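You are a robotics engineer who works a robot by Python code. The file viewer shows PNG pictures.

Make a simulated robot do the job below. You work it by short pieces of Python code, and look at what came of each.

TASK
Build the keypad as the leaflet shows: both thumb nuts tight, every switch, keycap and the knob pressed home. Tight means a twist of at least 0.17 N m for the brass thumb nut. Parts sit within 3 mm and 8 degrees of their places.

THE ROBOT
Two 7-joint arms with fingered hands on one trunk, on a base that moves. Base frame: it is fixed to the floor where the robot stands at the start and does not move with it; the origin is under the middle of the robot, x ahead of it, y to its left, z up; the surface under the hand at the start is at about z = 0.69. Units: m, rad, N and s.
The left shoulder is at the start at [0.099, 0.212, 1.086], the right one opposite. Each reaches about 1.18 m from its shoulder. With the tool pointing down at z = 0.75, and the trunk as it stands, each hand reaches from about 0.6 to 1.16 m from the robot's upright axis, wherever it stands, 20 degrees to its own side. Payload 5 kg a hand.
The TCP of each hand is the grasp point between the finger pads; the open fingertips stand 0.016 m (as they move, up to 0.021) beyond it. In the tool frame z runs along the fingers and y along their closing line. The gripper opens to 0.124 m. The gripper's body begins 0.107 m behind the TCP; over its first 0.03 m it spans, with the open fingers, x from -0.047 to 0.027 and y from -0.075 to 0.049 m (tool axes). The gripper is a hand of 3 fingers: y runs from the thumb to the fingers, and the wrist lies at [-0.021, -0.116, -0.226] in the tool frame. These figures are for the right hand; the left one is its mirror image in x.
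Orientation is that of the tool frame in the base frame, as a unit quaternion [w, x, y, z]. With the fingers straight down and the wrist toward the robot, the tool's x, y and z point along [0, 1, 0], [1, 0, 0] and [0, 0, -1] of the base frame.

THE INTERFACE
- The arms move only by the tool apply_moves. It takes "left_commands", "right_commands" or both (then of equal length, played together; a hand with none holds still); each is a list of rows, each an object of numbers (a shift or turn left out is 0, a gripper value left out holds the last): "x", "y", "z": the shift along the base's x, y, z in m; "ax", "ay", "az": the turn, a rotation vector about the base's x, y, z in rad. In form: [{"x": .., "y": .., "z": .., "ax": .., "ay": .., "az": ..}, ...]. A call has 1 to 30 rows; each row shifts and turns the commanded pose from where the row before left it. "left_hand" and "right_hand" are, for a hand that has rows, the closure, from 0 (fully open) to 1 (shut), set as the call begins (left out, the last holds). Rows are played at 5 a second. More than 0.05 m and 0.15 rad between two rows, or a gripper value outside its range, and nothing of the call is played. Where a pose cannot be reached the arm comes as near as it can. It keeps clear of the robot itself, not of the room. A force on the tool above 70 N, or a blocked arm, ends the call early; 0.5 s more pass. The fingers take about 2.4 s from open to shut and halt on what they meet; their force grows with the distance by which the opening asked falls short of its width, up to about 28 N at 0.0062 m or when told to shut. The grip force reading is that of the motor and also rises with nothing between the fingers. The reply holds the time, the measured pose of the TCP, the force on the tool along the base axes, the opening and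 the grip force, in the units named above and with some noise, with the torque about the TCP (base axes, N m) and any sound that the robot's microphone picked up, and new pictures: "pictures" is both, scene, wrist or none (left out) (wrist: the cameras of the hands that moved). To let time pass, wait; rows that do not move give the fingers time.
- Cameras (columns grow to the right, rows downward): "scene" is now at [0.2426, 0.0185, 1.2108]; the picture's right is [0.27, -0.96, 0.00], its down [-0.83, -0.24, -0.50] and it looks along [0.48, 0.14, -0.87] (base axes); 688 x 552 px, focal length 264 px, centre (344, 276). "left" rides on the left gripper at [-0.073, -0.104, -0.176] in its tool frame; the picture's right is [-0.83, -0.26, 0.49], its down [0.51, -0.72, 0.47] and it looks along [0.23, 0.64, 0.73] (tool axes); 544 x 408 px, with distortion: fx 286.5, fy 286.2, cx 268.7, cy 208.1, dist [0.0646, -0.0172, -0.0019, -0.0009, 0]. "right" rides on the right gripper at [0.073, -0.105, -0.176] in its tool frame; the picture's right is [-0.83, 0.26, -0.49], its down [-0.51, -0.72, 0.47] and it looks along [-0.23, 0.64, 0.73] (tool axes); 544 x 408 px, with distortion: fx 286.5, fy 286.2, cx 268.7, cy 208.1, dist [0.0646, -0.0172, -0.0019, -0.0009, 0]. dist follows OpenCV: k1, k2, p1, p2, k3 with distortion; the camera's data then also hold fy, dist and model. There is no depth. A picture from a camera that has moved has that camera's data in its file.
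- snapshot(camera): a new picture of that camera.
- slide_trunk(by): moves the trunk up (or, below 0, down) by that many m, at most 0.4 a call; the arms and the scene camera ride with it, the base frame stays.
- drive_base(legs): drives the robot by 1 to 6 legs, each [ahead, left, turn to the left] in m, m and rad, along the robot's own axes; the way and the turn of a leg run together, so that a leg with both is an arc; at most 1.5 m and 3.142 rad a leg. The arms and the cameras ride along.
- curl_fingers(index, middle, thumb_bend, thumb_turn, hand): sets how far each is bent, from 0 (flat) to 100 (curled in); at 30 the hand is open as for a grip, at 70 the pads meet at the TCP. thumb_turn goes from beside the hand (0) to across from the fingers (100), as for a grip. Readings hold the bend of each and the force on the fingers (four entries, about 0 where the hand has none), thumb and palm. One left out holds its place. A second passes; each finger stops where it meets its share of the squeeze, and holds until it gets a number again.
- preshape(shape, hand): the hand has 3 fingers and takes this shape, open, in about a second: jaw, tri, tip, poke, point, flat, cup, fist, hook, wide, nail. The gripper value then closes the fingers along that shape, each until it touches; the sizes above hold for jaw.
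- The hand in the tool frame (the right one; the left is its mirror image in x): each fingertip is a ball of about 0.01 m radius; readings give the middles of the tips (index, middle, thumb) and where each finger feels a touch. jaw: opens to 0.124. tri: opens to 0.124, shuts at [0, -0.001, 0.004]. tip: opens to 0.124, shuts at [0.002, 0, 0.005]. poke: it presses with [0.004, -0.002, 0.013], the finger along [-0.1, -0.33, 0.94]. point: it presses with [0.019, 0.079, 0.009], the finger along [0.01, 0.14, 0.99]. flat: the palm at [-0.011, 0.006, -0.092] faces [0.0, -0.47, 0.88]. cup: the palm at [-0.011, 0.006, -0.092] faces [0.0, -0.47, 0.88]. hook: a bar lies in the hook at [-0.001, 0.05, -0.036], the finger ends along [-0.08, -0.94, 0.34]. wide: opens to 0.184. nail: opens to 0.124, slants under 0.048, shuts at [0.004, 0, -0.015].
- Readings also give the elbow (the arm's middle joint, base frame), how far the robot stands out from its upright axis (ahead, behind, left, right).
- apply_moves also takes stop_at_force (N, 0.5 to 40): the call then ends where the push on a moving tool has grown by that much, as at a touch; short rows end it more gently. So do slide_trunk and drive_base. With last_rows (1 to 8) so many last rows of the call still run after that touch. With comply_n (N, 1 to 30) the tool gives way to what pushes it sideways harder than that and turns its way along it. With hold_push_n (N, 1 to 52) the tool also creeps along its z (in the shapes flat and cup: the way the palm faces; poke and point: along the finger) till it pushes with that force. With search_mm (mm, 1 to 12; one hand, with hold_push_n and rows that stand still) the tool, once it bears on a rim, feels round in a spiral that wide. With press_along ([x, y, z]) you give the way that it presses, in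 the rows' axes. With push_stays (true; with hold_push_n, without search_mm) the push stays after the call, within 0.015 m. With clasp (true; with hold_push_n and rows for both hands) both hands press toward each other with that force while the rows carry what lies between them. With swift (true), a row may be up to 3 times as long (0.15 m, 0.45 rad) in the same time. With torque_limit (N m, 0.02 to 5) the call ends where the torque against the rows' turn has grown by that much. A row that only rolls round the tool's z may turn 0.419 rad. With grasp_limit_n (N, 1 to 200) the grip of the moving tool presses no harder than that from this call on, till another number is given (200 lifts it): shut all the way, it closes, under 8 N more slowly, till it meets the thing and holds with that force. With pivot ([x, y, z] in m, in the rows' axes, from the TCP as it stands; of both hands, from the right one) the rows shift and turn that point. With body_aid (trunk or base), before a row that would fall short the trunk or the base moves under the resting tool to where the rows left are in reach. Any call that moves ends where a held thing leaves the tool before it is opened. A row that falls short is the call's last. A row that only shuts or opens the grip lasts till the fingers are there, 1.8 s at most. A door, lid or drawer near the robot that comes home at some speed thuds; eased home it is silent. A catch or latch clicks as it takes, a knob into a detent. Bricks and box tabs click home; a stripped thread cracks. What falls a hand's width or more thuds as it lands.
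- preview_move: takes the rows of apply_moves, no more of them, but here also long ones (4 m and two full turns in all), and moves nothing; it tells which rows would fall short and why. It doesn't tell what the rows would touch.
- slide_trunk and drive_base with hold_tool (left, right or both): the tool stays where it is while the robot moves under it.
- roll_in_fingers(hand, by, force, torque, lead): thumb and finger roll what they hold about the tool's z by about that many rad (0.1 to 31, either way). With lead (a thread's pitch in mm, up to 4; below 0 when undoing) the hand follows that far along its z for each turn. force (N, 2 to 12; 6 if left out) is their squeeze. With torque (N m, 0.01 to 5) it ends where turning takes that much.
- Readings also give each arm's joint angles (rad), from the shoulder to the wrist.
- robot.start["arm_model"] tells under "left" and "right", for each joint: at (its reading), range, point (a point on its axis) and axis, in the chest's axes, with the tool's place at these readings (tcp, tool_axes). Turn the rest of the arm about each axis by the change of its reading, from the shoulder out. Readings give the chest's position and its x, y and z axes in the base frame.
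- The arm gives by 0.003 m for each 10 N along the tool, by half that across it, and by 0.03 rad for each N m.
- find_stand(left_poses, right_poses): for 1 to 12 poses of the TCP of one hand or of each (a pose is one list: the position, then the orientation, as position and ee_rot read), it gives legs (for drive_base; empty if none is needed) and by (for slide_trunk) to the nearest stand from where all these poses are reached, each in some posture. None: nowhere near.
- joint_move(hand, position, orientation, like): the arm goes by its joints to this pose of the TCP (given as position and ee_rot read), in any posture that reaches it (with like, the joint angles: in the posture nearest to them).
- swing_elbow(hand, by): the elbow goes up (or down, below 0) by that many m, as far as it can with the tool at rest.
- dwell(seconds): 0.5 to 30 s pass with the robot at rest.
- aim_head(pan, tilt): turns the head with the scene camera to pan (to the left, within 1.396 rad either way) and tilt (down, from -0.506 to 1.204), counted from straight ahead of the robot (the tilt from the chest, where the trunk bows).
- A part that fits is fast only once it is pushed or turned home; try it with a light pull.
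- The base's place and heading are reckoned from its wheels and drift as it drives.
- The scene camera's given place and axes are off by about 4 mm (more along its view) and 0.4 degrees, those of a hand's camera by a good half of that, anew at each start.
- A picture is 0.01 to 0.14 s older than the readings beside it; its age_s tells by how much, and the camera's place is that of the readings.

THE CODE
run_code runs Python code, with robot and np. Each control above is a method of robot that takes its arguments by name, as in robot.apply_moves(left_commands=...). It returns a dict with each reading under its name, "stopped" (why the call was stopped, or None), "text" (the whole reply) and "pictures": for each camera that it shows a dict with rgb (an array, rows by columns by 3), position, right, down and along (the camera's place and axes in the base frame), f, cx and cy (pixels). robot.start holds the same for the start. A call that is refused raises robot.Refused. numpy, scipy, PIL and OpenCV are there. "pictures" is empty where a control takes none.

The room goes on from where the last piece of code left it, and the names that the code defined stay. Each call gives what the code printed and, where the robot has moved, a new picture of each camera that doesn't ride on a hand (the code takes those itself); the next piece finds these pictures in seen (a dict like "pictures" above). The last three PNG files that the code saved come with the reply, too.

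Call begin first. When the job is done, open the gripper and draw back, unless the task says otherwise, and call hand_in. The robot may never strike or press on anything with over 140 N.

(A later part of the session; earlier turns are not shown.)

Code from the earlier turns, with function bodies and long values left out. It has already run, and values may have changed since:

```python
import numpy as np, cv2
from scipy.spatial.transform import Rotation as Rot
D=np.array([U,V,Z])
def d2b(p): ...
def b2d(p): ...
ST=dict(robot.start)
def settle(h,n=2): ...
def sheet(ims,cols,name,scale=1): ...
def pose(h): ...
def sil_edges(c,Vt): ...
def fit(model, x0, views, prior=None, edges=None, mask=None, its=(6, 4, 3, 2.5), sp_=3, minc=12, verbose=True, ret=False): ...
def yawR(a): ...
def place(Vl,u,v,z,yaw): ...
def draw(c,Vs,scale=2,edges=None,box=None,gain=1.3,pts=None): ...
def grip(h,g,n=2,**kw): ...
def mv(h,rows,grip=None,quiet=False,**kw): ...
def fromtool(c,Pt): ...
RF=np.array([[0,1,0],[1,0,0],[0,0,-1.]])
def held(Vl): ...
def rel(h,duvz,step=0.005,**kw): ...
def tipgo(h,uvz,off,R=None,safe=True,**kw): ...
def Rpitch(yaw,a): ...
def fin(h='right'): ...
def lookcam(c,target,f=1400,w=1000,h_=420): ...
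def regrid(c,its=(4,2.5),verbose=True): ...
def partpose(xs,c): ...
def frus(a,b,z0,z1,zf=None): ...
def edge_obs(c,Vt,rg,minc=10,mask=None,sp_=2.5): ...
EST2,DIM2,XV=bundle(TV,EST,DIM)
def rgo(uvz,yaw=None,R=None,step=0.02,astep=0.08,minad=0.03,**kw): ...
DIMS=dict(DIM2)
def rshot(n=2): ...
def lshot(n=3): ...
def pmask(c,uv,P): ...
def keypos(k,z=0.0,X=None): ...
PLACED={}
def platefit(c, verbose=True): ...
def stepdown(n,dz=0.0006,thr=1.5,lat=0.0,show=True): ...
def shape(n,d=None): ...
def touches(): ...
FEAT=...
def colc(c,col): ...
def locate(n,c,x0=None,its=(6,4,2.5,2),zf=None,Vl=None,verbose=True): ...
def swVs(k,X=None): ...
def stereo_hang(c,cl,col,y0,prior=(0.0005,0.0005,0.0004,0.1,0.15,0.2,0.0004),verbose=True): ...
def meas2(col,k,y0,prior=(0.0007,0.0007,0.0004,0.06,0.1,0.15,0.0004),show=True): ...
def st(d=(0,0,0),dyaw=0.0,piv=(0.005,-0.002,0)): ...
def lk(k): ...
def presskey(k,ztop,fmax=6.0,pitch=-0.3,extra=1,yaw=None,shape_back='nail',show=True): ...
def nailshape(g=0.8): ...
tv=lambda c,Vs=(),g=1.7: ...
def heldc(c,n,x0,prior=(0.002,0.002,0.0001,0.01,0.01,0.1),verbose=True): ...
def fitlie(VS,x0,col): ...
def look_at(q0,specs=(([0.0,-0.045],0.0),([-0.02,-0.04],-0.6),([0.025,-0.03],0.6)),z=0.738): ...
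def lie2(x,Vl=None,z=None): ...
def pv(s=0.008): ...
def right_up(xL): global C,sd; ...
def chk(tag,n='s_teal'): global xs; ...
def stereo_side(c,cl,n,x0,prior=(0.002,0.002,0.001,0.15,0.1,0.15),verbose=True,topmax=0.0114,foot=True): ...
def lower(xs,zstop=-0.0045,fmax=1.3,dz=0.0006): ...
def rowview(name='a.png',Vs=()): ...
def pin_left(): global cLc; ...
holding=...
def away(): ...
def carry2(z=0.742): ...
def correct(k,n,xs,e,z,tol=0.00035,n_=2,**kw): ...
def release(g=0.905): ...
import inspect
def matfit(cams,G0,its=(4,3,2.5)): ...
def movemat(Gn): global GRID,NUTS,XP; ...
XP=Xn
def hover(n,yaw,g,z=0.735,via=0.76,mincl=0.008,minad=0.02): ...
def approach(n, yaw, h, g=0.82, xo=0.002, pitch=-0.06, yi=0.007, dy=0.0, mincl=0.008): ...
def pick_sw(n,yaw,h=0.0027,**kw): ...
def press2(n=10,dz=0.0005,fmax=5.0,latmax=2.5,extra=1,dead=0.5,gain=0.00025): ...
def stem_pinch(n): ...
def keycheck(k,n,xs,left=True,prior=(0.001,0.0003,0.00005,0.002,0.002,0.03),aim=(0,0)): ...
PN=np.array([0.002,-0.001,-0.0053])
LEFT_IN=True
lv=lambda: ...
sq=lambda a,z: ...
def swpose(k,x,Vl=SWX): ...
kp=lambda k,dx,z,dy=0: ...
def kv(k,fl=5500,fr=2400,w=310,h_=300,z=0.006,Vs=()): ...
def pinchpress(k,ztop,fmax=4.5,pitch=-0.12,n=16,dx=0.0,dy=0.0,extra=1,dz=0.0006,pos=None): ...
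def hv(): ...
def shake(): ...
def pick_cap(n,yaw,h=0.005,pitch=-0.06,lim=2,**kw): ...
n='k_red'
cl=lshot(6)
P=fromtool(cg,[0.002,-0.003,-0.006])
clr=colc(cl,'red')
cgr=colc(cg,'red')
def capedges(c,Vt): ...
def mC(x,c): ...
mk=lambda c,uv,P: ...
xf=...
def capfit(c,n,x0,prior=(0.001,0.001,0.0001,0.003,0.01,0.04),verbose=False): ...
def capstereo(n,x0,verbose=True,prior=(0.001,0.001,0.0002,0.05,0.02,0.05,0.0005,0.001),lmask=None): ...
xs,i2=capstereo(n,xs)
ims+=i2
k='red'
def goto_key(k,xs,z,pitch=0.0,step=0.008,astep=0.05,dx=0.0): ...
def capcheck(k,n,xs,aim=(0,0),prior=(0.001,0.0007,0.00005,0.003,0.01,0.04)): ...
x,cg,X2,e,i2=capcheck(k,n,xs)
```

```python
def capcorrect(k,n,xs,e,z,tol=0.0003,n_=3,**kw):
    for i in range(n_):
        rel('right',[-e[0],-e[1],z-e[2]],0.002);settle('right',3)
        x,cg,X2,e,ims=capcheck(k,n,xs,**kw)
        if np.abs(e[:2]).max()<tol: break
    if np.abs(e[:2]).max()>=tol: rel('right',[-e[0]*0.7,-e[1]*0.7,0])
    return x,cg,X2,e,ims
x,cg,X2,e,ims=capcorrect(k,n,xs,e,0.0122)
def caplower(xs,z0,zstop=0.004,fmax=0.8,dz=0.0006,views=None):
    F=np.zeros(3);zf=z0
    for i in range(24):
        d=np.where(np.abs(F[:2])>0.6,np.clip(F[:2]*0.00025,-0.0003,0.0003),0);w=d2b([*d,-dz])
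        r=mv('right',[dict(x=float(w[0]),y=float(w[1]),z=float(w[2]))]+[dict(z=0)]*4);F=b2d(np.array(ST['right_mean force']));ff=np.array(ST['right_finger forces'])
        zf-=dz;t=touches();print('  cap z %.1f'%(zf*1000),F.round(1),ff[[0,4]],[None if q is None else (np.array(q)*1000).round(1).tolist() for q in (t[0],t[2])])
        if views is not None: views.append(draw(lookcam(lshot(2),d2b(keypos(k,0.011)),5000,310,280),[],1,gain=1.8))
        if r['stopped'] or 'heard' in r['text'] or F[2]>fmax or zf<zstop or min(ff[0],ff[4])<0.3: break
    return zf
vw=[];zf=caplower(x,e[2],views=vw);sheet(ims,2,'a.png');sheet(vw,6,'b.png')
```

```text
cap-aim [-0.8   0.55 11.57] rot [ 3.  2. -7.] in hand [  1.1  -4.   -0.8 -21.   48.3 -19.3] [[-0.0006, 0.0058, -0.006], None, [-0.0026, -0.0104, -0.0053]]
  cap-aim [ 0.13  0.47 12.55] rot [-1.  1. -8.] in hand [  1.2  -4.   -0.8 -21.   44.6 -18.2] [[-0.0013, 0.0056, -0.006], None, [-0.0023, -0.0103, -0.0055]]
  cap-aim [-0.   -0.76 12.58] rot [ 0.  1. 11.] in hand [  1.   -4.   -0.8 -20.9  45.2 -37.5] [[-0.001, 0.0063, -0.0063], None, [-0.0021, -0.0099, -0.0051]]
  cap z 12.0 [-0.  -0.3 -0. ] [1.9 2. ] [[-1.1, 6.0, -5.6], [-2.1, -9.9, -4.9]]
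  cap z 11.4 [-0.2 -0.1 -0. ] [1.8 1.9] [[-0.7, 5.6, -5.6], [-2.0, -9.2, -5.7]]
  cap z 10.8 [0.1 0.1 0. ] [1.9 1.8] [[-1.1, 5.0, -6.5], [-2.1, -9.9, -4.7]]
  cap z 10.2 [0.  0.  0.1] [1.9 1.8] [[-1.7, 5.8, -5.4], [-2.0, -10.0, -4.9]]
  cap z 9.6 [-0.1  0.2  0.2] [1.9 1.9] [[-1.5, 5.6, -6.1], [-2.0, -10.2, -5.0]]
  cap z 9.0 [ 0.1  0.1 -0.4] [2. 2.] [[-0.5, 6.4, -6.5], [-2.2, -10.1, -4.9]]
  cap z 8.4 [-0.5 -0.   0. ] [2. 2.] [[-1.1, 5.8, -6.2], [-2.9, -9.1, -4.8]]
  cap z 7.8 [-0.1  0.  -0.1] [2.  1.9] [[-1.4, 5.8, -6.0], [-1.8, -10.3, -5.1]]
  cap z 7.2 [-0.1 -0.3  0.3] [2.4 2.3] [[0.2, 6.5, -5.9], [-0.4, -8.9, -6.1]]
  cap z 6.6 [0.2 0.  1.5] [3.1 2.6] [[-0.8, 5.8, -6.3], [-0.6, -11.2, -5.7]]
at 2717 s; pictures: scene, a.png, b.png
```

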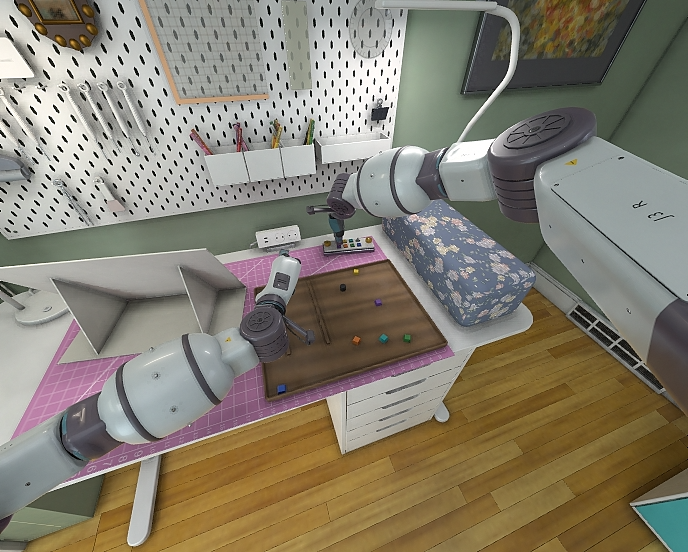

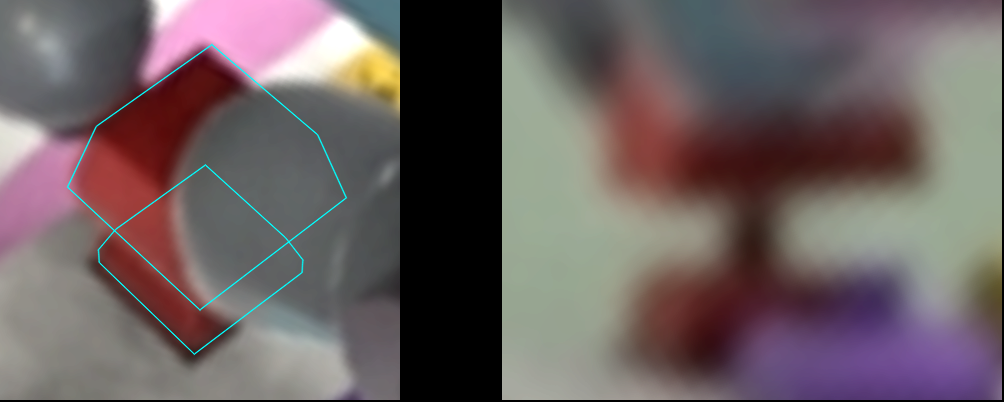

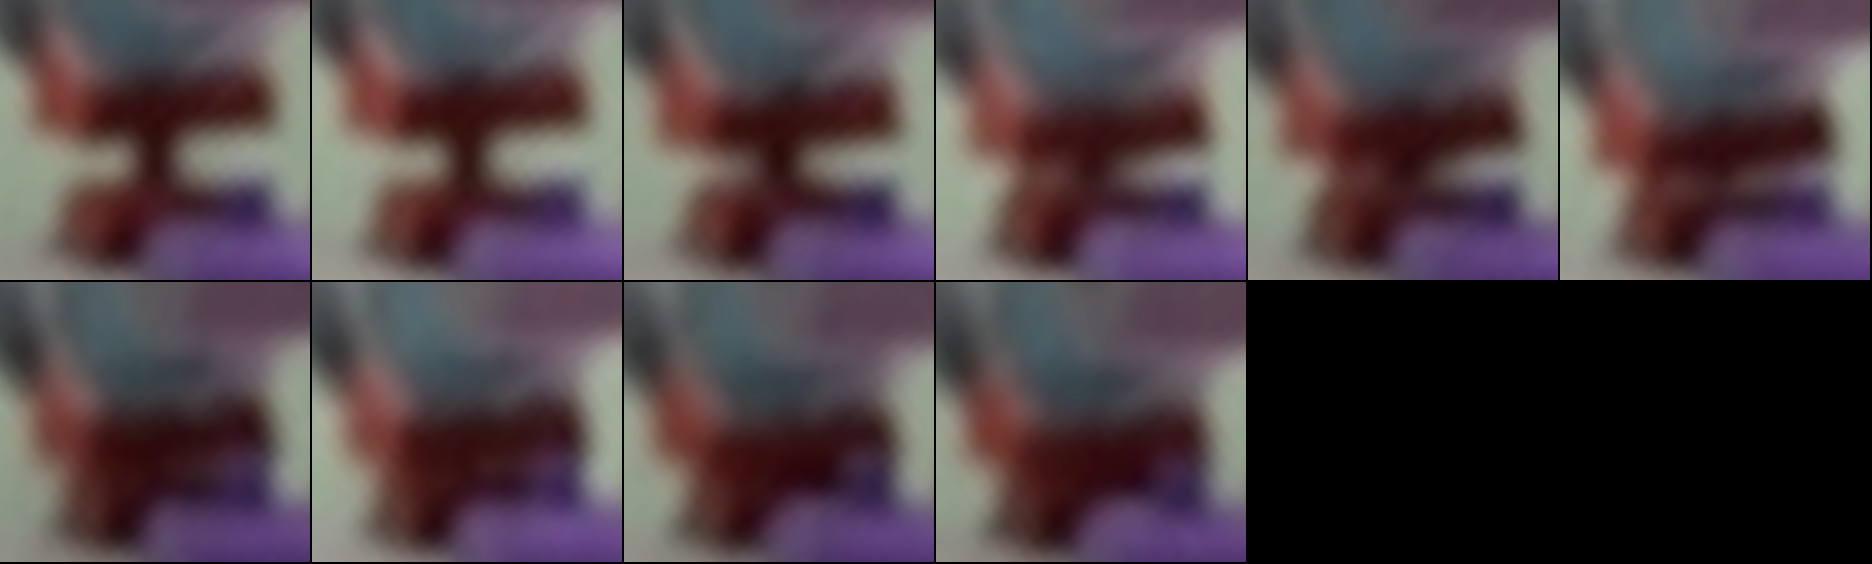

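```python
sn=press2(8,dz=0.0005,fmax=5.0,gain=0.0003);print(sn);fin()
sheet(kv(k,6500,2300,450,400,z=0.011),2,'a.png')
```

```text
z 0.7241 [ 0.3 -0.4  1.9] [3.2 0.1 2.8] [[6.0, 13.4, -14.6], [2.9, -18.5, -16.4]]
  z 0.7236 [ 0.2 -0.   3.4] [3.6 0.1 3.5] [[6.0, 13.4, -14.6], [2.9, -18.5, -16.4]]
  z 0.7231 [ 0.6 -1.   3.7] [3.7 0.  3.6] [[6.0, 13.4, -14.6], [2.9, -18.5, -16.4]]
  z 0.7226 [ 0.1 -0.5  4.9] [4.1 0.  4. ] [[6.0, 13.4, -14.6], [2.9, -18.5, -16.4]]
  z 0.7221 [ 0.  -0.5  4.8] [4.1 0.  4.1] [[6.0, 13.4, -14.6], [2.9, -18.5, -16.4]]
  z 0.7216 [-0.4 -0.1  5.2] [4.1 0.1 4.1] [[6.0, 13.4, -14.6], [2.9, -18.5, -16.4]]
[[-0.0002, 0.0065, -0.0063], None, [-0.0012, -0.0097, -0.0055]]
False
  gap 0.0091 ff [4.1, 0.1, 0.1, 0.1, 4.1, 0.1] tips [[6.0, 13.4, -14.6], [2.9, -18.5, -16.4]] z 0.7257 F [0.0, 0.6, 3.9] grip 0.9 t 2722.1
at 2722 s; pictures: scene, a.png
```

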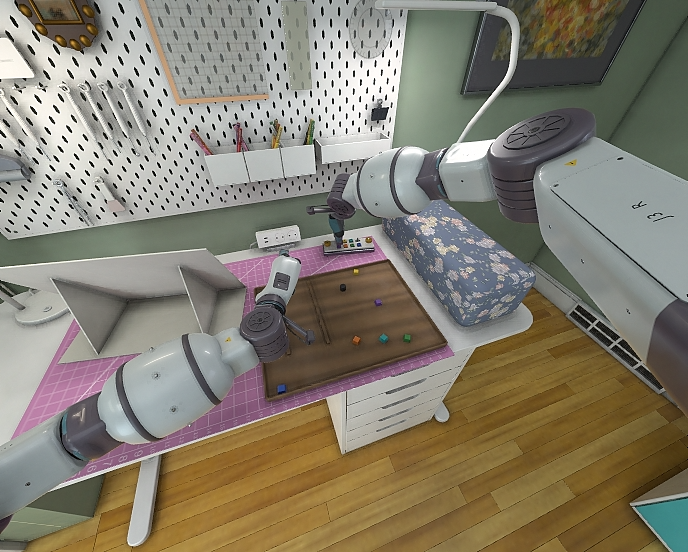

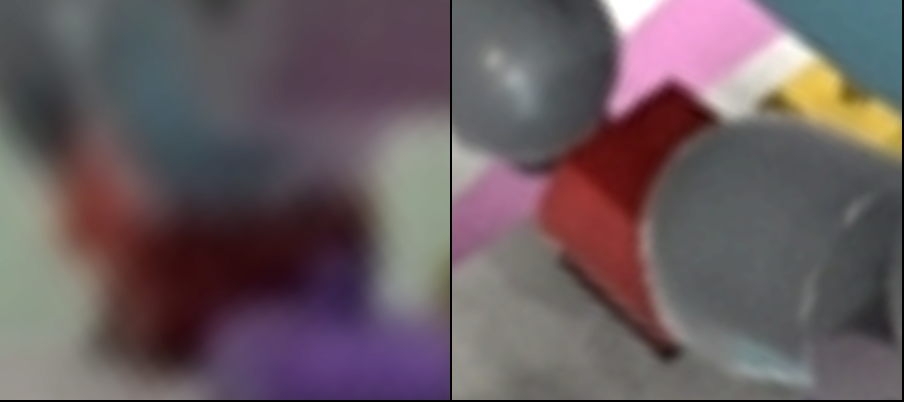

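```python
sn=press2(12,dz=0.0006,fmax=10.0,gain=0.0003);print(sn);fin()
sheet(kv(k,6500,2300,450,400,z=0.011),2,'a.png')
```

```text
z 0.7210 [-0.4 -0.2  5.2] [3.  0.  3.6] [[6.0, 13.4, -14.6], [2.9, -18.5, -16.4]]
  z 0.7204 [-0.5 -0.2  4.2] [3.  0.1 3.7] [[6.0, 13.4, -14.6], [2.9, -18.5, -16.4]]
  z 0.7198 [-0.1  0.6  6.5] [4.3 0.1 4.5] [[6.0, 13.4, -14.6], [2.9, -18.5, -16.4]]
  z 0.7192 [0.  0.  6.5] [4.1 0.1 4.7] [[6.0, 13.4, -14.6], [2.9, -18.5, -16.4]]
  z 0.7186 [-0.2 -0.8  6.9] [6.  0.1 4.7] [[6.2, 14.1, -14.6], [2.9, -18.5, -16.4]]
  z 0.7180 [ 0.1 -0.1  7.2] [7.  0.1 4.9] [[6.2, 14.1, -14.6], [2.9, -18.5, -16.4]]
  z 0.7174 [0.2 0.4 7. ] [7. 0. 5.] [[6.2, 14.1, -14.6], [2.9, -18.5, -16.4]]
  SOUND ['heard: snap']
  z 0.7168 [-0.1 -0.5  9. ] [7.6 0.  5.3] [[6.2, 14.1, -14.6], [3.1, -19.0, -16.4]]
  z 0.7162 [-0.3 -1.1  8.7] [7.4 0.  5.3] [[6.2, 14.1, -14.6], [3.1, -19.0, -16.4]]
[[0.0034, 0.006, -0.0071], None, [0.0005, -0.0109, -0.0078]]
True
  gap 0.0102 ff [7.4, 0.0, 0.0, 0.1, 5.3, 0.0] tips [[6.2, 14.1, -14.6], [3.1, -19.0, -16.4]] z 0.7218 F [0.3, -0.6, 10.0] grip 1.7 t 2730.2
at 2730 s; pictures: scene, a.png
```

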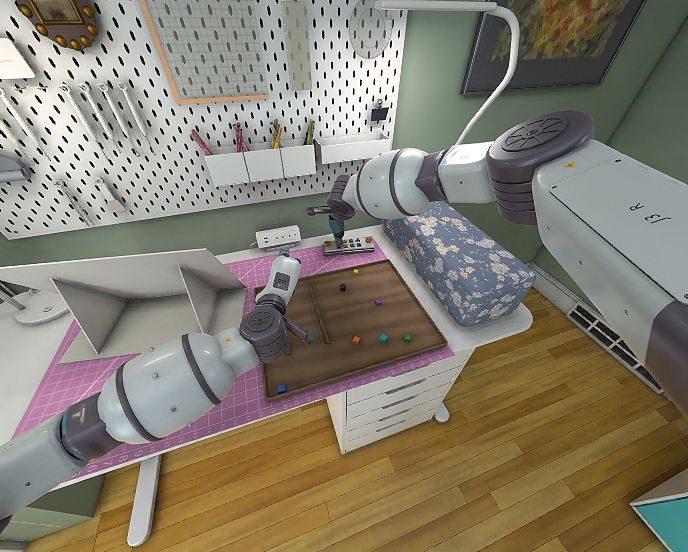

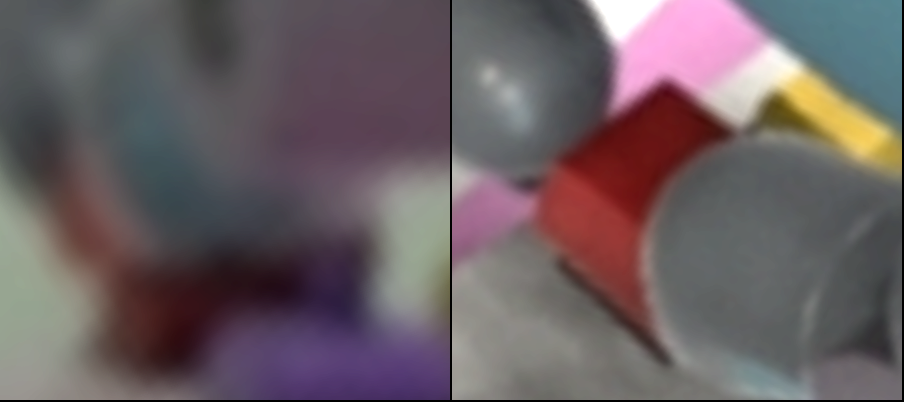

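```python
def unload_pull(pull=True):
    for i in range(16):
        mv('right',[dict(z=0.001)]+[dict(z=0)]*3);F=b2d(np.array(ST['right_mean force']));print('  z %.4f %.4f'%(pose('right')[0][2],ST['right_position'][2]),F.round(1),np.array(ST['right_finger forces'])[[0,4]])
        if F[2]<(-1.0 if pull else 0.6) or (max(ST['right_finger forces'])<0.3 and F[2]<0.6): break
unload_pull()
ims=kv(k,6500,2300,450,400,z=0.011)
grip('right',0.83,4);fin();rel('right',[0,0,0.016],0.004);PLACED[k]=0.016
away();nailshape(0.82);rowview('b.png');c=rshot(3);cg=regrid(c);print(platefit(cg),XP)
sheet(ims+[draw(lookcam(cg,d2b(keypos('yellow',0.005)),1700,800,400),[],1,gain=1.3)],3,'a.png')
```

```text
z 0.7172 0.7218 [-0.2  0.2  7.7] [7.4 5.1]
  z 0.7182 0.7219 [0.5 0.5 6.8] [6.7 4.5]
  z 0.7192 0.7222 [-0.   0.5  5.2] [6.  4.1]
  z 0.7202 0.7222 [-0.3 -0.7  4.7] [5.5 3.9]
  z 0.7212 0.7224 [-0.5 -0.9  3.4] [5.2 3.5]
  z 0.7223 0.7226 [-0.6 -0.2  2.4] [3.3 3.1]
  z 0.7233 0.7232 [-0.3  0.1  0.8] [2.9 2.7]
  z 0.7242 0.7239 [-0.5  0.4 -0.9] [1.4 2.1]
  z 0.7252 0.7244 [-0.9  0.2 -0.1] [1.6 2.3]
  z 0.7262 0.7268 [-1.5  0.8 -0.9] [1.3 2.9]
  z 0.7271 0.7267 [-0.7  0.2 -0.4] [1.1 1.5]
  z 0.7281 0.7284 [-0.5  0.2 -0.5] [0.9 1.3]
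  z 0.7291 0.7286 [-0.3  0.2 -0. ] [0.9 1.2]
STOPPED: stopped in row 3 (right hand): the held thing left the tool; the commanded pose is now the measured one
  z 0.7297 0.7297 [ 1.1 -0.3 -0.1] [0.9 0.1]
  z 0.7307 0.7309 [1.5 0.1 0.9] [3.2 0. ]
  z 0.7310 0.7308 [ 0.6 -0.   0.4] [0.  0.1]
  gap 0.0196 ff [0.0, 0.0, 0.0, 0.0, 0.0, 0.1] tips [[4.4, 21.1, -14.0], [2.4, -21.4, -15.9]] z 0.7309 F [0.1, 0.1, -1.0] grip 0.0 t 2746.8
  regrid n 189 tool shift [0.12 0.3  0.15] rot [-3.   2.  -3.6]
fit n 20 med|e| 0.06 inl 1.00 [ 0.8202 -0.1839  0.719  -0.1821]
[ 0.8202 -0.1839  0.719  -0.1821] [ 0.8203 -0.1839  0.719  -0.1825]
at 2754 s; pictures: scene, b.png, a.png
```

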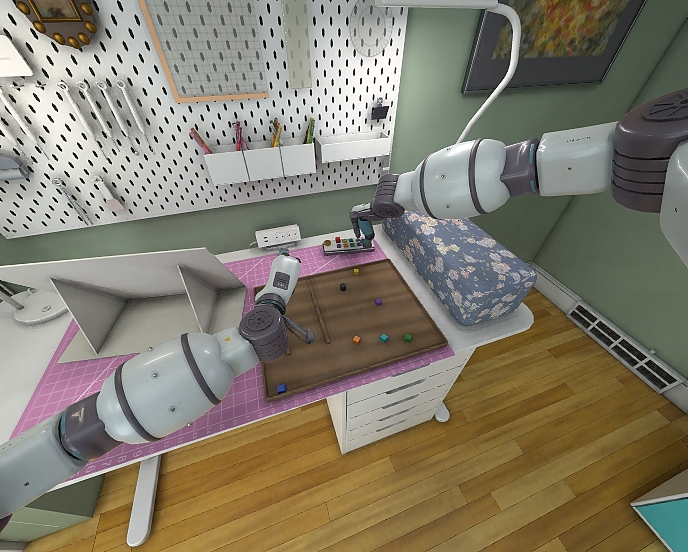

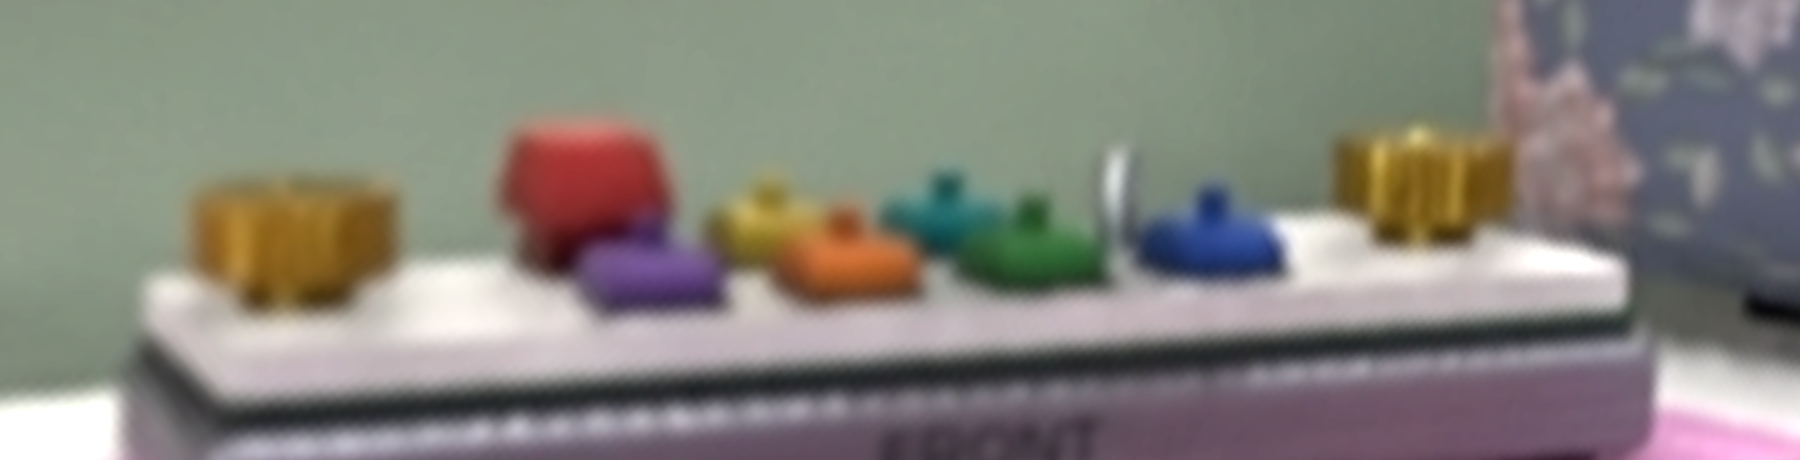

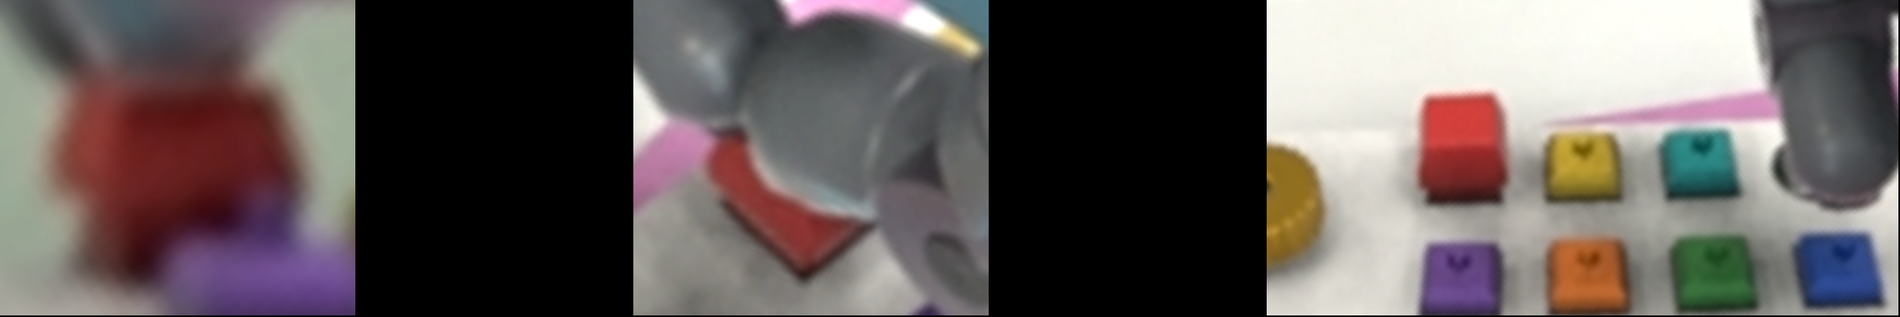

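```python
def seated(k,c=None,cl=None):
    cg=c or regrid(rshot(3),verbose=False);cl=cl or lshot(4);Vl=shape('k_'+k)
    m=lambda x,c:swpose(k,x,Vl)+(-0.0008*c['down'] if c['hand']=='left' else 0)
    zlim=0.719+0.011
    x=fit(m,np.array([0,0,0.0068,0,0,0.]),[colc(cg,k),colc(cl,k)],prior=[0.002,0.002,0.002,0.1,0.1,0.1],mask=lambda c,uv,P:(P[:,2]>zlim)&(pmask(c,uv,P) if c['hand']=='right' else True),its=(2.5,2,1.5),sp_=1.0,minc=12,verbose=False)
    print(k,'seated',(x*1000).round(1));return x
seated('red',cg)
n='k_yellow'
hover(n,-0.2,0.82,z=0.722,via=0.75)
c=rshot(3);x,im=locate(n,c);EST2[n]=x;ims=[im]
grip('right',1.0,5,grasp_limit_n=4);R=Rpitch(-0.2,-0.08)
tipgo('right',[x[0]-0.001,x[1],0.698+0.0095+0.003],PN,R=R,step=0.004,mincl=0.008);settle('right',2)
stepdown(10,0.0006,thr=0.8)
for i in range(3):
    rel('right',[-0.002,0,0],0.002);settle('right',3);print(b2d(np.array(ST['right_mean force'])).round(1));ims.append(tv(rshot(2)))
sheet(ims,4,'a.png')
```

```text
red seated [ -0.2   0.5   7.7 -35.7 -69.4 -28.3]
fit n 28 med|e| 0.17 inl 1.00 [ 0.6879 -0.1659 -0.3904]
  z 0.7045 [-0.   0.1  0.1] [0. 0.]
  z 0.7039 [-0.1 -0.2 -0.2] [0.1 0. ]
  z 0.7032 [-0.2 -0.1  0.1] [0. 0.]
  z 0.7027 [-0.1 -0.3  0.1] [0.1 0. ]
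  z 0.7021 [-0.1  0.  -0. ] [0.  0.1]
  z 0.7015 [ 0.5 -0.3  1.5] [0.1 0.1]
[0.1 0.3 1.8]
[0.1 0.3 2.6]
[ 0.5 -0.2  2.5]
at 2773 s; pictures: scene, a.png
```

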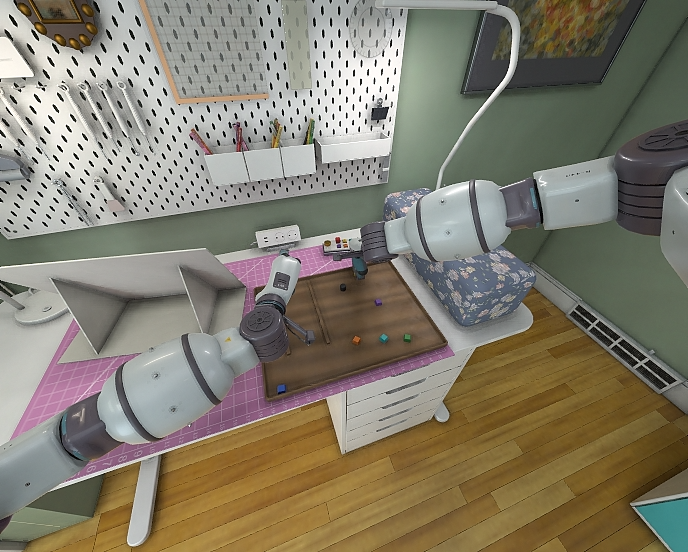

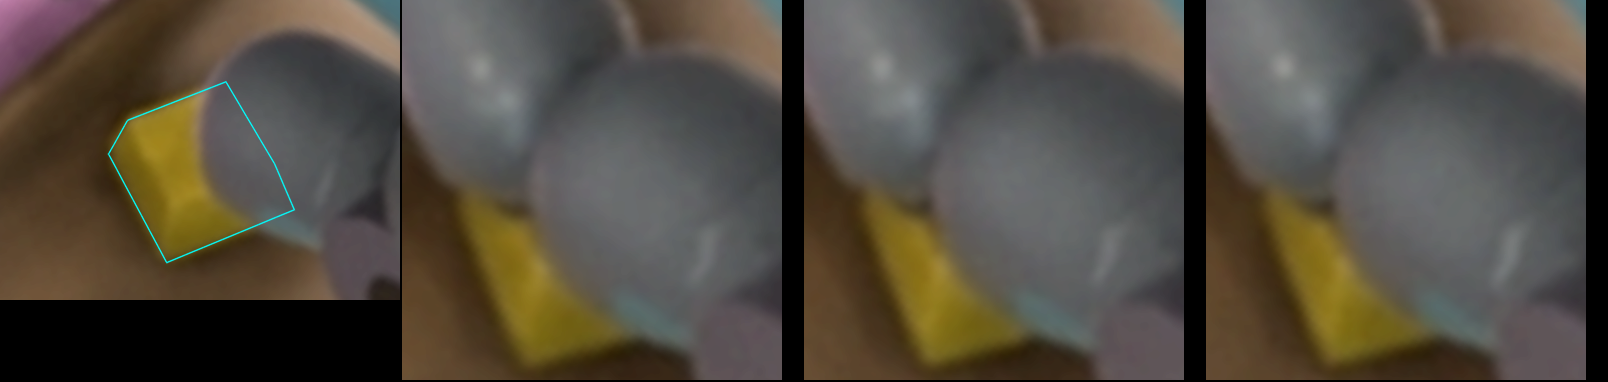

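```python
def dragby(d,n_=5,lo=0.8,hi=2.2):
    for i in range(n_):
        Fz=ST['right_mean force'][2];dz=0.0004 if Fz>hi else (-0.0004 if Fz<lo else 0)
        rel('right',[d[0]/n_,d[1]/n_,dz],0.004);settle('right',3);F=b2d(np.array(ST['right_mean force']));print(F.round(1),end=' ')
        if np.linalg.norm(F[:2])>2.5: raise RuntimeError('drag force')
    rel('right',[0,0,0.004],0.002);rel('right',[0,0,0.010],0.005);grip('right',0.82,4)
dragby([-0.05,-0.02]);EST2[n]=x+[-0.056,-0.02,0];settle('right',2)
c=rshot(3);x,im=locate(n,c);EST2[n]=x
xs,ims=pick_cap(n,x[2]);sheet([im]+ims,5,'a.png')
```

```text
[-0.1 -0.3  1.1] [ 0.  -0.4  2.3] [-0.   0.1  0.7] [ 0.1 -0.   2.1] [-0.1 -0.3  0.4] fit n 33 med|e| 0.16 inl 1.00 [ 0.6343 -0.1853 -0.3955]
[([0.1, 0.0, 0.1], 0.3), ([0.1, 0.0, 0.0], 1.0), ([0.1, 0.0, 0.1], 0.2), ([0.0, 0.0, 0.1], -0.1), ([0.0, 0.1, 0.1], 1.0), ([0.0, 0.0, 0.0], 0.2), ([0.0, 0.0, 0.1], 0.4)]
fit n 28 med|e| 0.05 inl 1.00 [ 0.6349 -0.186  -0.399 ]
foot in tool [ 1.94 -0.9  -0.66 60.27 -0.18 -5.57] ff [0.1, 0.0, 0.0, 0.0, 0.0, 0.0] F [-0.03, 0.36, 0.22]
  gap 0.009 ff [2.4, 0.0, 0.0, 0.0, 2.4, 0.0] tips [[5.3, 14.2, -13.6], [2.4, -16.7, -16.4]] z 0.6983 F [0.1, 0.8, 2.1] grip 1.5 t 2801.6
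[[-0.0011, 0.0062, -0.0059], None, [-0.0031, -0.0096, -0.0058]]
[[-0.001, 0.0069, -0.0062], None, [-0.0033, -0.0093, -0.0054]]
  gap 0.0092 ff [2.1, 0.0, 0.0, 0.1, 2.0, 0.0] tips [[5.3, 14.2, -13.6], [2.4, -16.7, -16.4]] z 0.7002 F [0.2, 0.4, 0.0] grip 2.4 t 2803.2
in hand [  2.2  -3.3  -0.7  60.4   0.4 -26.9] [  2.1  -3.2  -0.7  60.4   1.1 -33.9]
at 2803 s; pictures: scene, a.png
```

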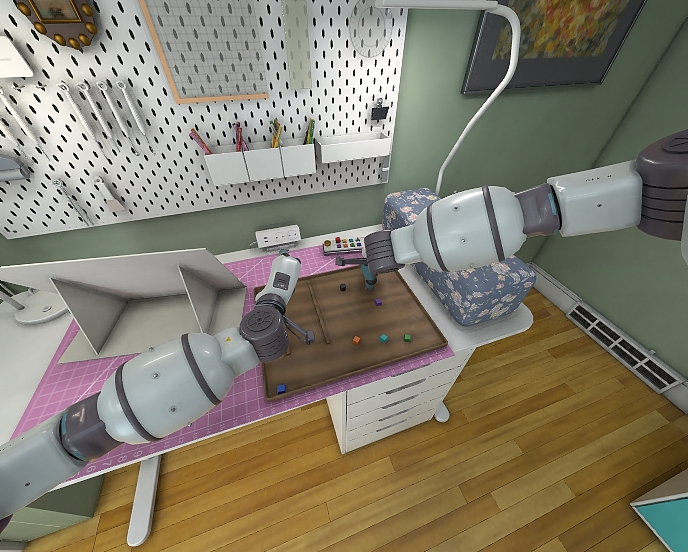

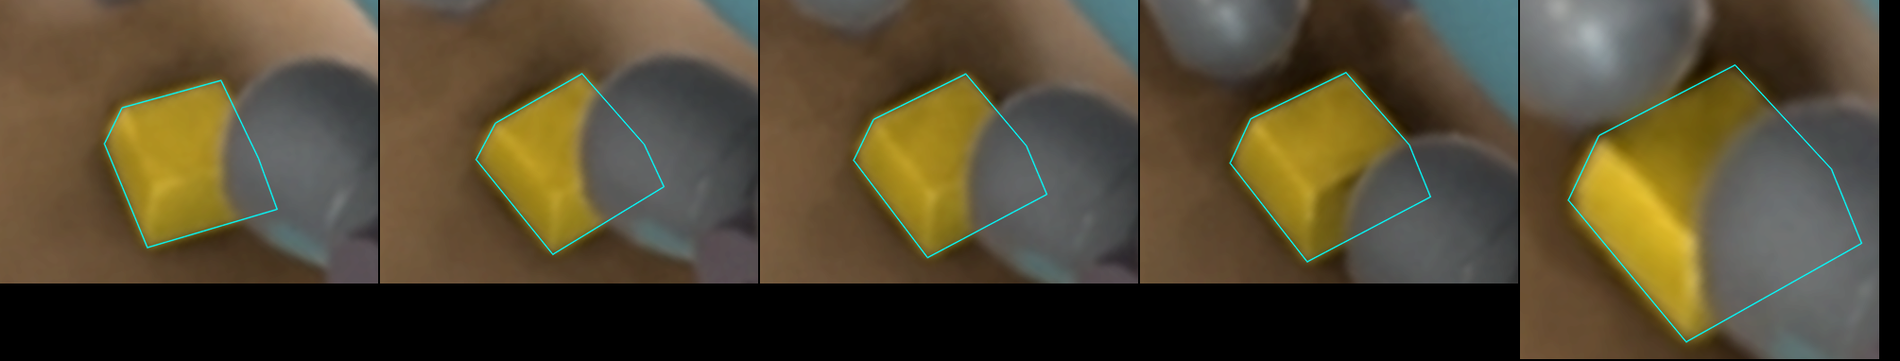

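```python
def to_side(z=0.741):
    p=b2d(pose('right')[0]);rel('right',[0,0,0.726-p[2]],0.006);holding(0.7);p=b2d(pose('right')[0]);tgt=np.array([0.752,-0.15,z])
    R0_=pose('right')[1];dr=Rot.from_matrix(Rpitch(1.0,-0.03)@R0_.T).as_rotvec();k_=max(2,int(np.ceil(np.linalg.norm(tgt-p)/0.12)),int(np.ceil(np.linalg.norm(dr)/0.9)))
    for i in range(1,k_+1):
        q=p+(tgt-p)*i/k_
        if i<k_: q[2]=0.726
        rgo(q,R=Rot.from_rotvec(dr*(i/k_)**1.6).as_matrix()@R0_,step=0.012,astep=0.07,mincl=0.008,minad=0.015);holding(0.7)
    settle('right',3)
def cap_over(k,n,xs,pitch=0.0,zhi=0.026):
    rgo([0.765,-0.17,0.750],R=Rpitch(0.4,-0.03),step=0.008,astep=0.07,mincl=0.008,minad=0.02);holding(0.7)
    goto_key(k,xs,zhi,pitch=pitch,astep=0.06);goto_key(k,xs,0.0135,pitch=pitch,step=0.004);settle('right',3)
    x,cg,X2,e,ims=capcheck(k,n,xs)
    return capcorrect(k,n,xs,e,0.012)
def capcorrect(k,n,xs,e,z,tol=0.0004,n_=3,g=0.65,**kw):
    for i in range(n_):
        rel('right',[-e[0]*g,-e[1]*g,(z-e[2])*0.9],0.002);settle('right',3)
        x,cg,X2,e,ims=capcheck(k,n,xs,**kw)
        if np.abs(e[:2]).max()<tol: break
    if np.abs(e[:2]).max()>=tol: rel('right',[-e[0]*0.5,-e[1]*0.5,0])
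    return x,cg,X2,e,ims
k='yellow'
to_side();xs,ims=capstereo(n,xs*[1,1,1,0.3,1,1])
x,cg,X2,e,i2=cap_over(k,n,xs);sheet(ims+i2,4,'a.png')
```

```text
stereo [  1.71  -3.69  -0.66  45.57 -18.48 -53.69   0.01   0.15]
  cap-aim [-0.06  1.45 13.37] rot [ 62.  -3. -39.] in hand [  2.3  -4.2  -0.7  45.6  45.4 -16.7] [[-0.0004, 0.0068, -0.005], None, [-0.0024, -0.0093, -0.0064]]
  cap-aim [ 0.09 -0.17 12.33] rot [22. -2.  8.] in hand [  1.8  -3.9  -0.7  45.6   6.8 -64.3] [[-0.0009, 0.0077, -0.0044], None, [-0.0029, -0.0092, -0.0058]]
at 2818 s; pictures: scene, a.png
```

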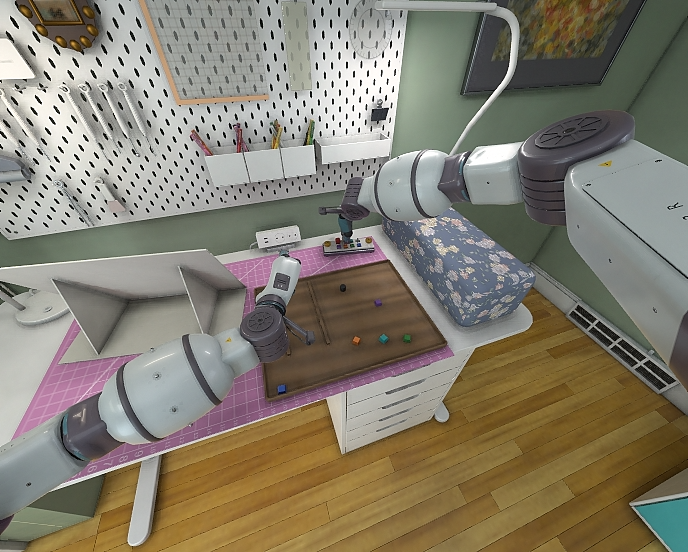

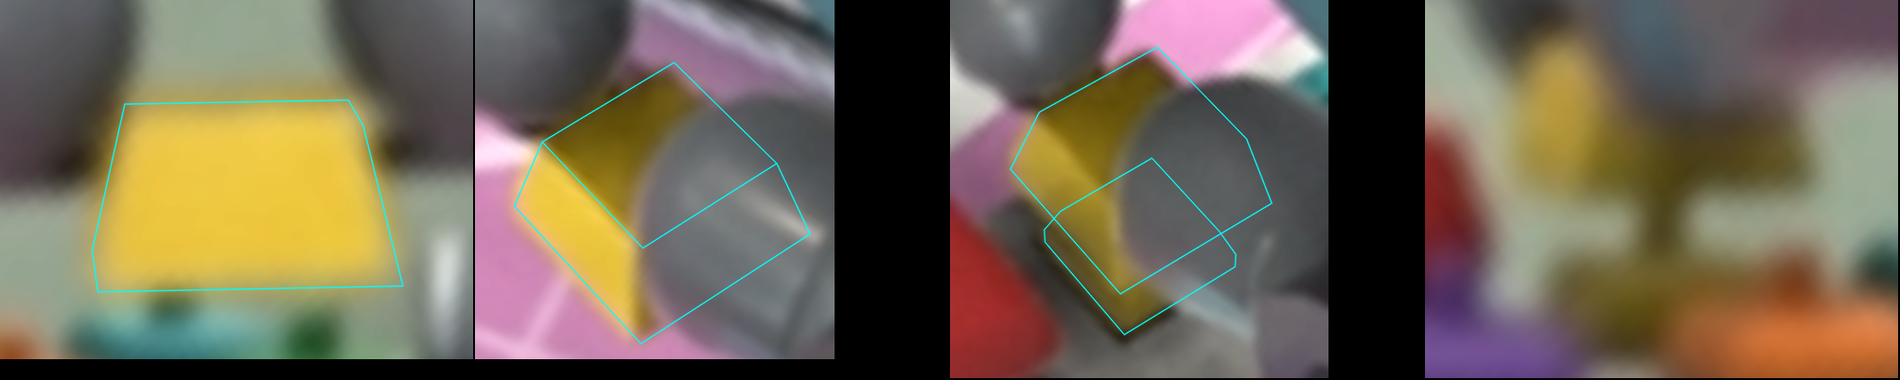

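```python
def cappress(lim=4.5,fmax=12.0,n_=30):
    grip('right',1.0,3,grasp_limit_n=lim)
    F=b2d(np.array(ST['right_mean force']));snap=False;after=0;z0=pose('right')[0][2]
    for i in range(n_):
        d=np.where(np.abs(F[:2])>0.5,np.clip(F[:2]*0.0003,-0.0005,0.0005),0);lat=np.linalg.norm(F[:2]);w=d2b([*d,-0.0008 if lat<1.8 else 0])
        r=mv('right',[dict(x=float(w[0]),y=float(w[1]),z=float(w[2]))]+[dict(z=0)]*3);F=b2d(np.array(ST['right_mean force']));ff=np.array(ST['right_finger forces']);t=touches()
        print('  dz %.1f z %.4f'%((pose('right')[0][2]-z0)*1000,ST['right_position'][2]),F.round(1),ff[[0,1,4]],[None if q is None else (np.array(q)*1000).round(0).tolist() for q in (t[0],t[2])])
        if snap: after+=1
        if 'heard' in r['text']: snap=True
        if r['stopped'] or F[2]>fmax or np.linalg.norm(F[:2])>3.0 or (snap and after>=1): break
    return snap
def unload(g=0.83):
    for i in range(16):
        Fz=ST['right_mean force'][2]
        if Fz<0.8: break
        mv('right',[dict(z=float(np.clip(Fz*0.0004,0.0006,0.002)))]+[dict(z=0)]*3)
    print('unloaded',b2d(np.array(ST['right_mean force'])).round(1))
def pulltest():
    Fs=[]
    for i in range(3):
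        mv('right',[dict(z=0.0007)]+[dict(z=0)]*4);Fs.append(round(ST['right_mean force'][2],1))
        if Fs[-1]<-1.2: break
    print('pull',Fs);return min(Fs)
def letgo(g=0.84):
    grip('right',g,4);fin();rel('right',[0,0,0.016],0.004)
zf=caplower(x,e[2])
if zf<0.0082:
    sn=cappress();print('snap',sn);unload()
    if sn: pulltest()
sheet(kv(k,6500,2300,450,400,z=0.011),2,'a.png')
```

```text
cap z 11.7 [-0.3  0.   0.2] [1.9 1.9] [[-2.0, 7.3, -4.9], [-3.1, -9.2, -5.7]]
  cap z 11.1 [ 0.2 -0.   0.2] [1.9 2. ] [[-1.6, 7.9, -4.7], [-2.7, -9.5, -6.0]]
  cap z 10.5 [ 0.2 -0.1  0.4] [1.9 1.8] [[-0.8, 7.0, -6.3], [-3.5, -9.0, -6.2]]
  cap z 9.9 [0.  0.3 0.4] [1.7 2. ] [[-1.1, 6.7, -5.6], [-3.0, -8.8, -6.3]]
  cap z 9.3 [-0.6 -0.4  1.2] [2.1 2.8] [[0.2, 7.7, -5.4], [-1.1, -8.8, -5.1]]
at 2824 s; pictures: scene, a.png
```

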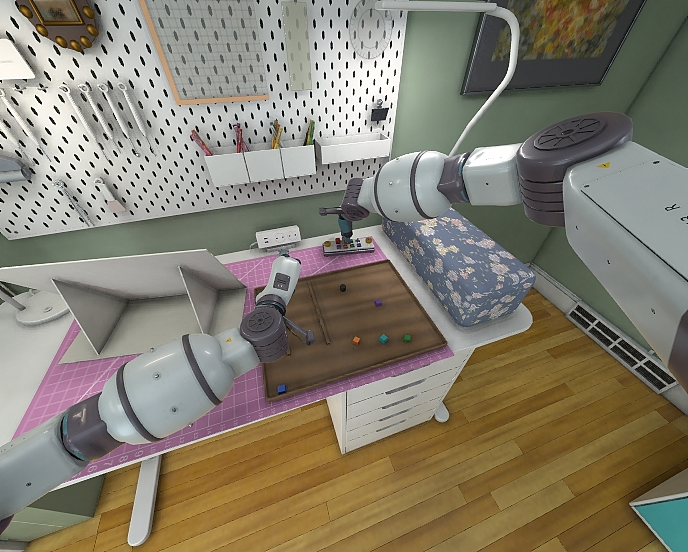

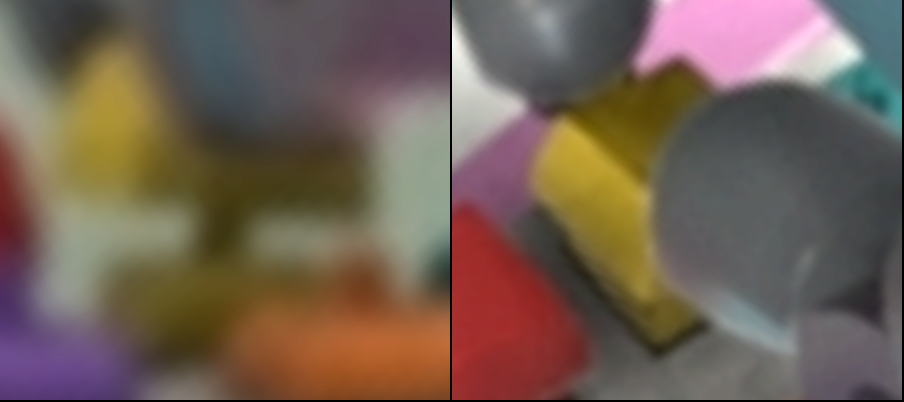

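```python
rel('right',[0,0,0.0028],0.001);settle('right',3)
def capboth(k,n,x0,prior=(0.001,0.001,0.0002,0.01,0.15,0.05)):
    # cap and switch in the left picture (colour), cap and plate in the right one
    cg=regrid(rshot(4),verbose=False);X2=platefit(cg,False);cl=lshot(6);Vl=shape(n)
    stemV=place(np.array(sq(0.0019,0.0066)+sq(0.0019,0.0103)),*keypos(k,0,X2),X2[3])
    x=capfit(cg,n,x0,prior=prior);pp,Rp=partpose(x,cg);e=b2d(pp)-keypos(k,0,X2);rr=Rot.from_matrix((D.T@yawR(X2[3])).T@Rp).as_rotvec()
    print('  cap-key',((e@yawR(X2[3]))*1000).round(2),'rot',(rr*1000).round(0),'in hand',(x*1000).round(1),touches())
    Vc=held(Vl)(x,cg);P=d2b(keypos(k,0.012,X2))
    return x,e,[draw(lookcam(cg,P,3000,450,450),[Vc],1,gain=1.8,edges=lambda c,V_:capedges(cg,V_)),draw(lookcam(cl,P,7500,500,450),[Vc,stemV],1,gain=1.9),draw(lookcam(cl,P,7500,500,450),[],1,gain=1.9)]
x,e,ims=capboth(k,n,x+[0,0.0005,0,0,0.1,0.02]);sheet(ims,3,'a.png')
```

```text
cap-key [ 1.25  0.65 11.54] rot [168.  -6.  -9.] in hand [  3.   -4.2  -0.6  46.5 153.2 -44.2] [[0.0, 0.0064, -0.0061], None, [-0.0023, -0.0088, -0.0063]]
at 2825 s; pictures: scene, a.png
```

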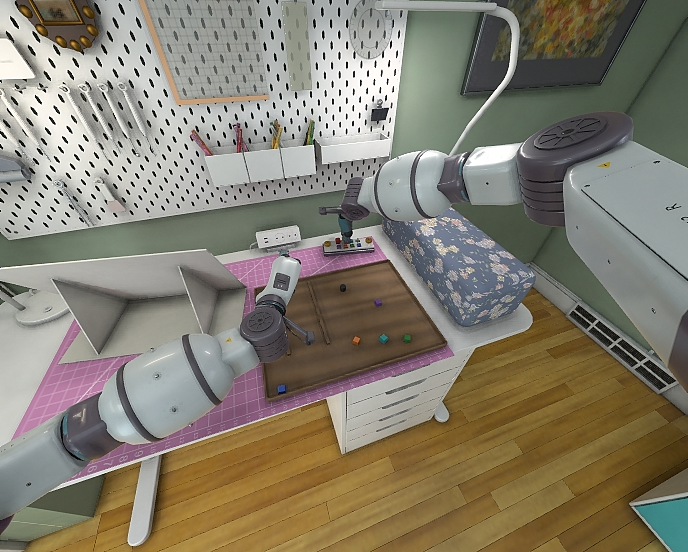

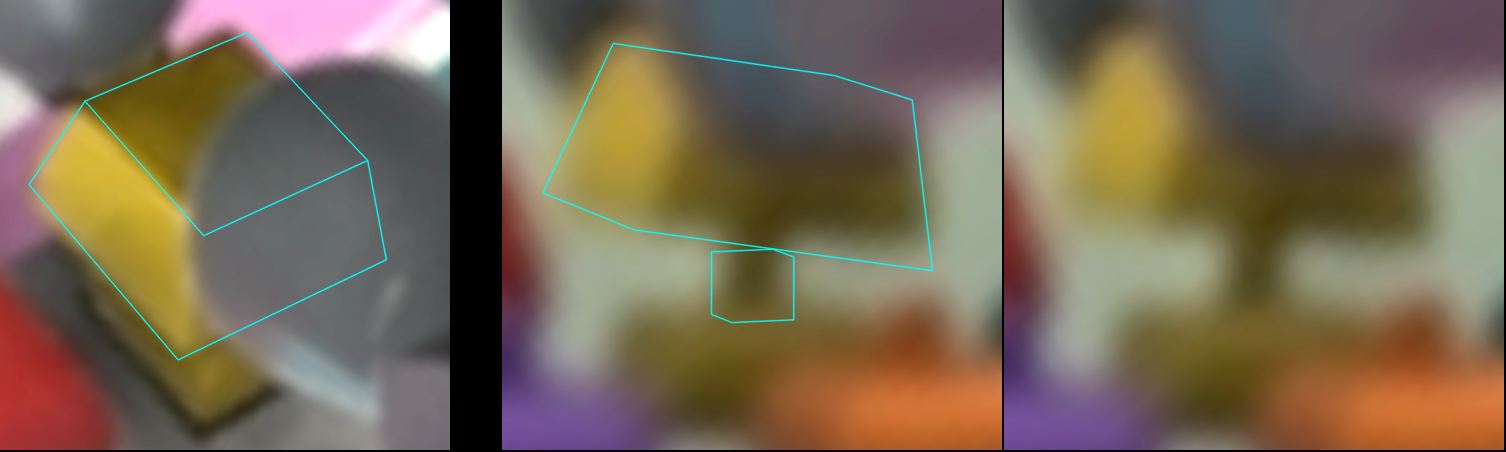

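```python
def capservo(k,n,xs,z=0.0113,tol=0.0003,n_=5,prior=(0.0008,0.0001,0.00005,0.002,0.008,0.02),aim=(0,0),up=0.003,e=None):
    # the cap is taken to be 'up' above z at the start
    for i in range(n_):
        m_=int(round(up/0.0006));mv('right',[dict(z=-up/m_)]*m_+[dict(z=0)]*3)
        x,cg,X2,e,ims=capcheck(k,n,xs,aim=aim,prior=prior)
        if np.abs(e[:2]).max()<tol and e[2]>z-0.0007 or i==n_-1: break
        rel('right',[-e[0]*0.9,-e[1]*0.9,up+z-e[2]],0.0015)
    return x,cg,X2,e,ims
xs=np.array([0.0025,-0.0034,-0.0006,0.046,0.10,-0.044])
goto_key(k,xs,0.0148,step=0.002,astep=0.03);settle('right',2)
x,cg,X2,e,ims=capservo(k,n,xs)
sheet(ims,2,'a.png')
```

```text
cap-aim [-0.46 -0.09 11.71] rot [3. 1. 6.] in hand [  2.3  -4.1  -0.6  46.1 106.  -51.6] [[-0.001, 0.0075, -0.0062], None, [-0.0033, -0.0087, -0.0062]]
  cap-aim [-0.41 -0.05 11.77] rot [0. 2. 6.] in hand [  2.3  -4.1  -0.6  46.1 103.5 -51.4] [[-0.0008, 0.0064, -0.0061], None, [-0.003, -0.0088, -0.0059]]
  cap-aim [ 0.3   0.24 11.34] rot [1. 2. 6.] in hand [  2.2  -4.1  -0.6  46.1 103.7 -51.6] [[-0.0008, 0.0072, -0.006], None, [-0.0037, -0.0096, -0.0058]]
  cap-aim [ 0.06  0.59 11.59] rot [41.  2. 11.] in hand [  2.6  -4.3  -0.6  46.1 143.9 -55.4] [[-0.0008, 0.0073, -0.0057], None, [-0.0033, -0.0089, -0.0064]]
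  cap-aim [-0.22 -0.24 11.  ] rot [48.  2. 26.] in hand [  2.5  -4.2  -0.6  46.1 151.8 -70.7] [[-0.0015, 0.0077, -0.0058], None, [-0.0036, -0.009, -0.0058]]
at 2839 s; pictures: scene, a.png
```

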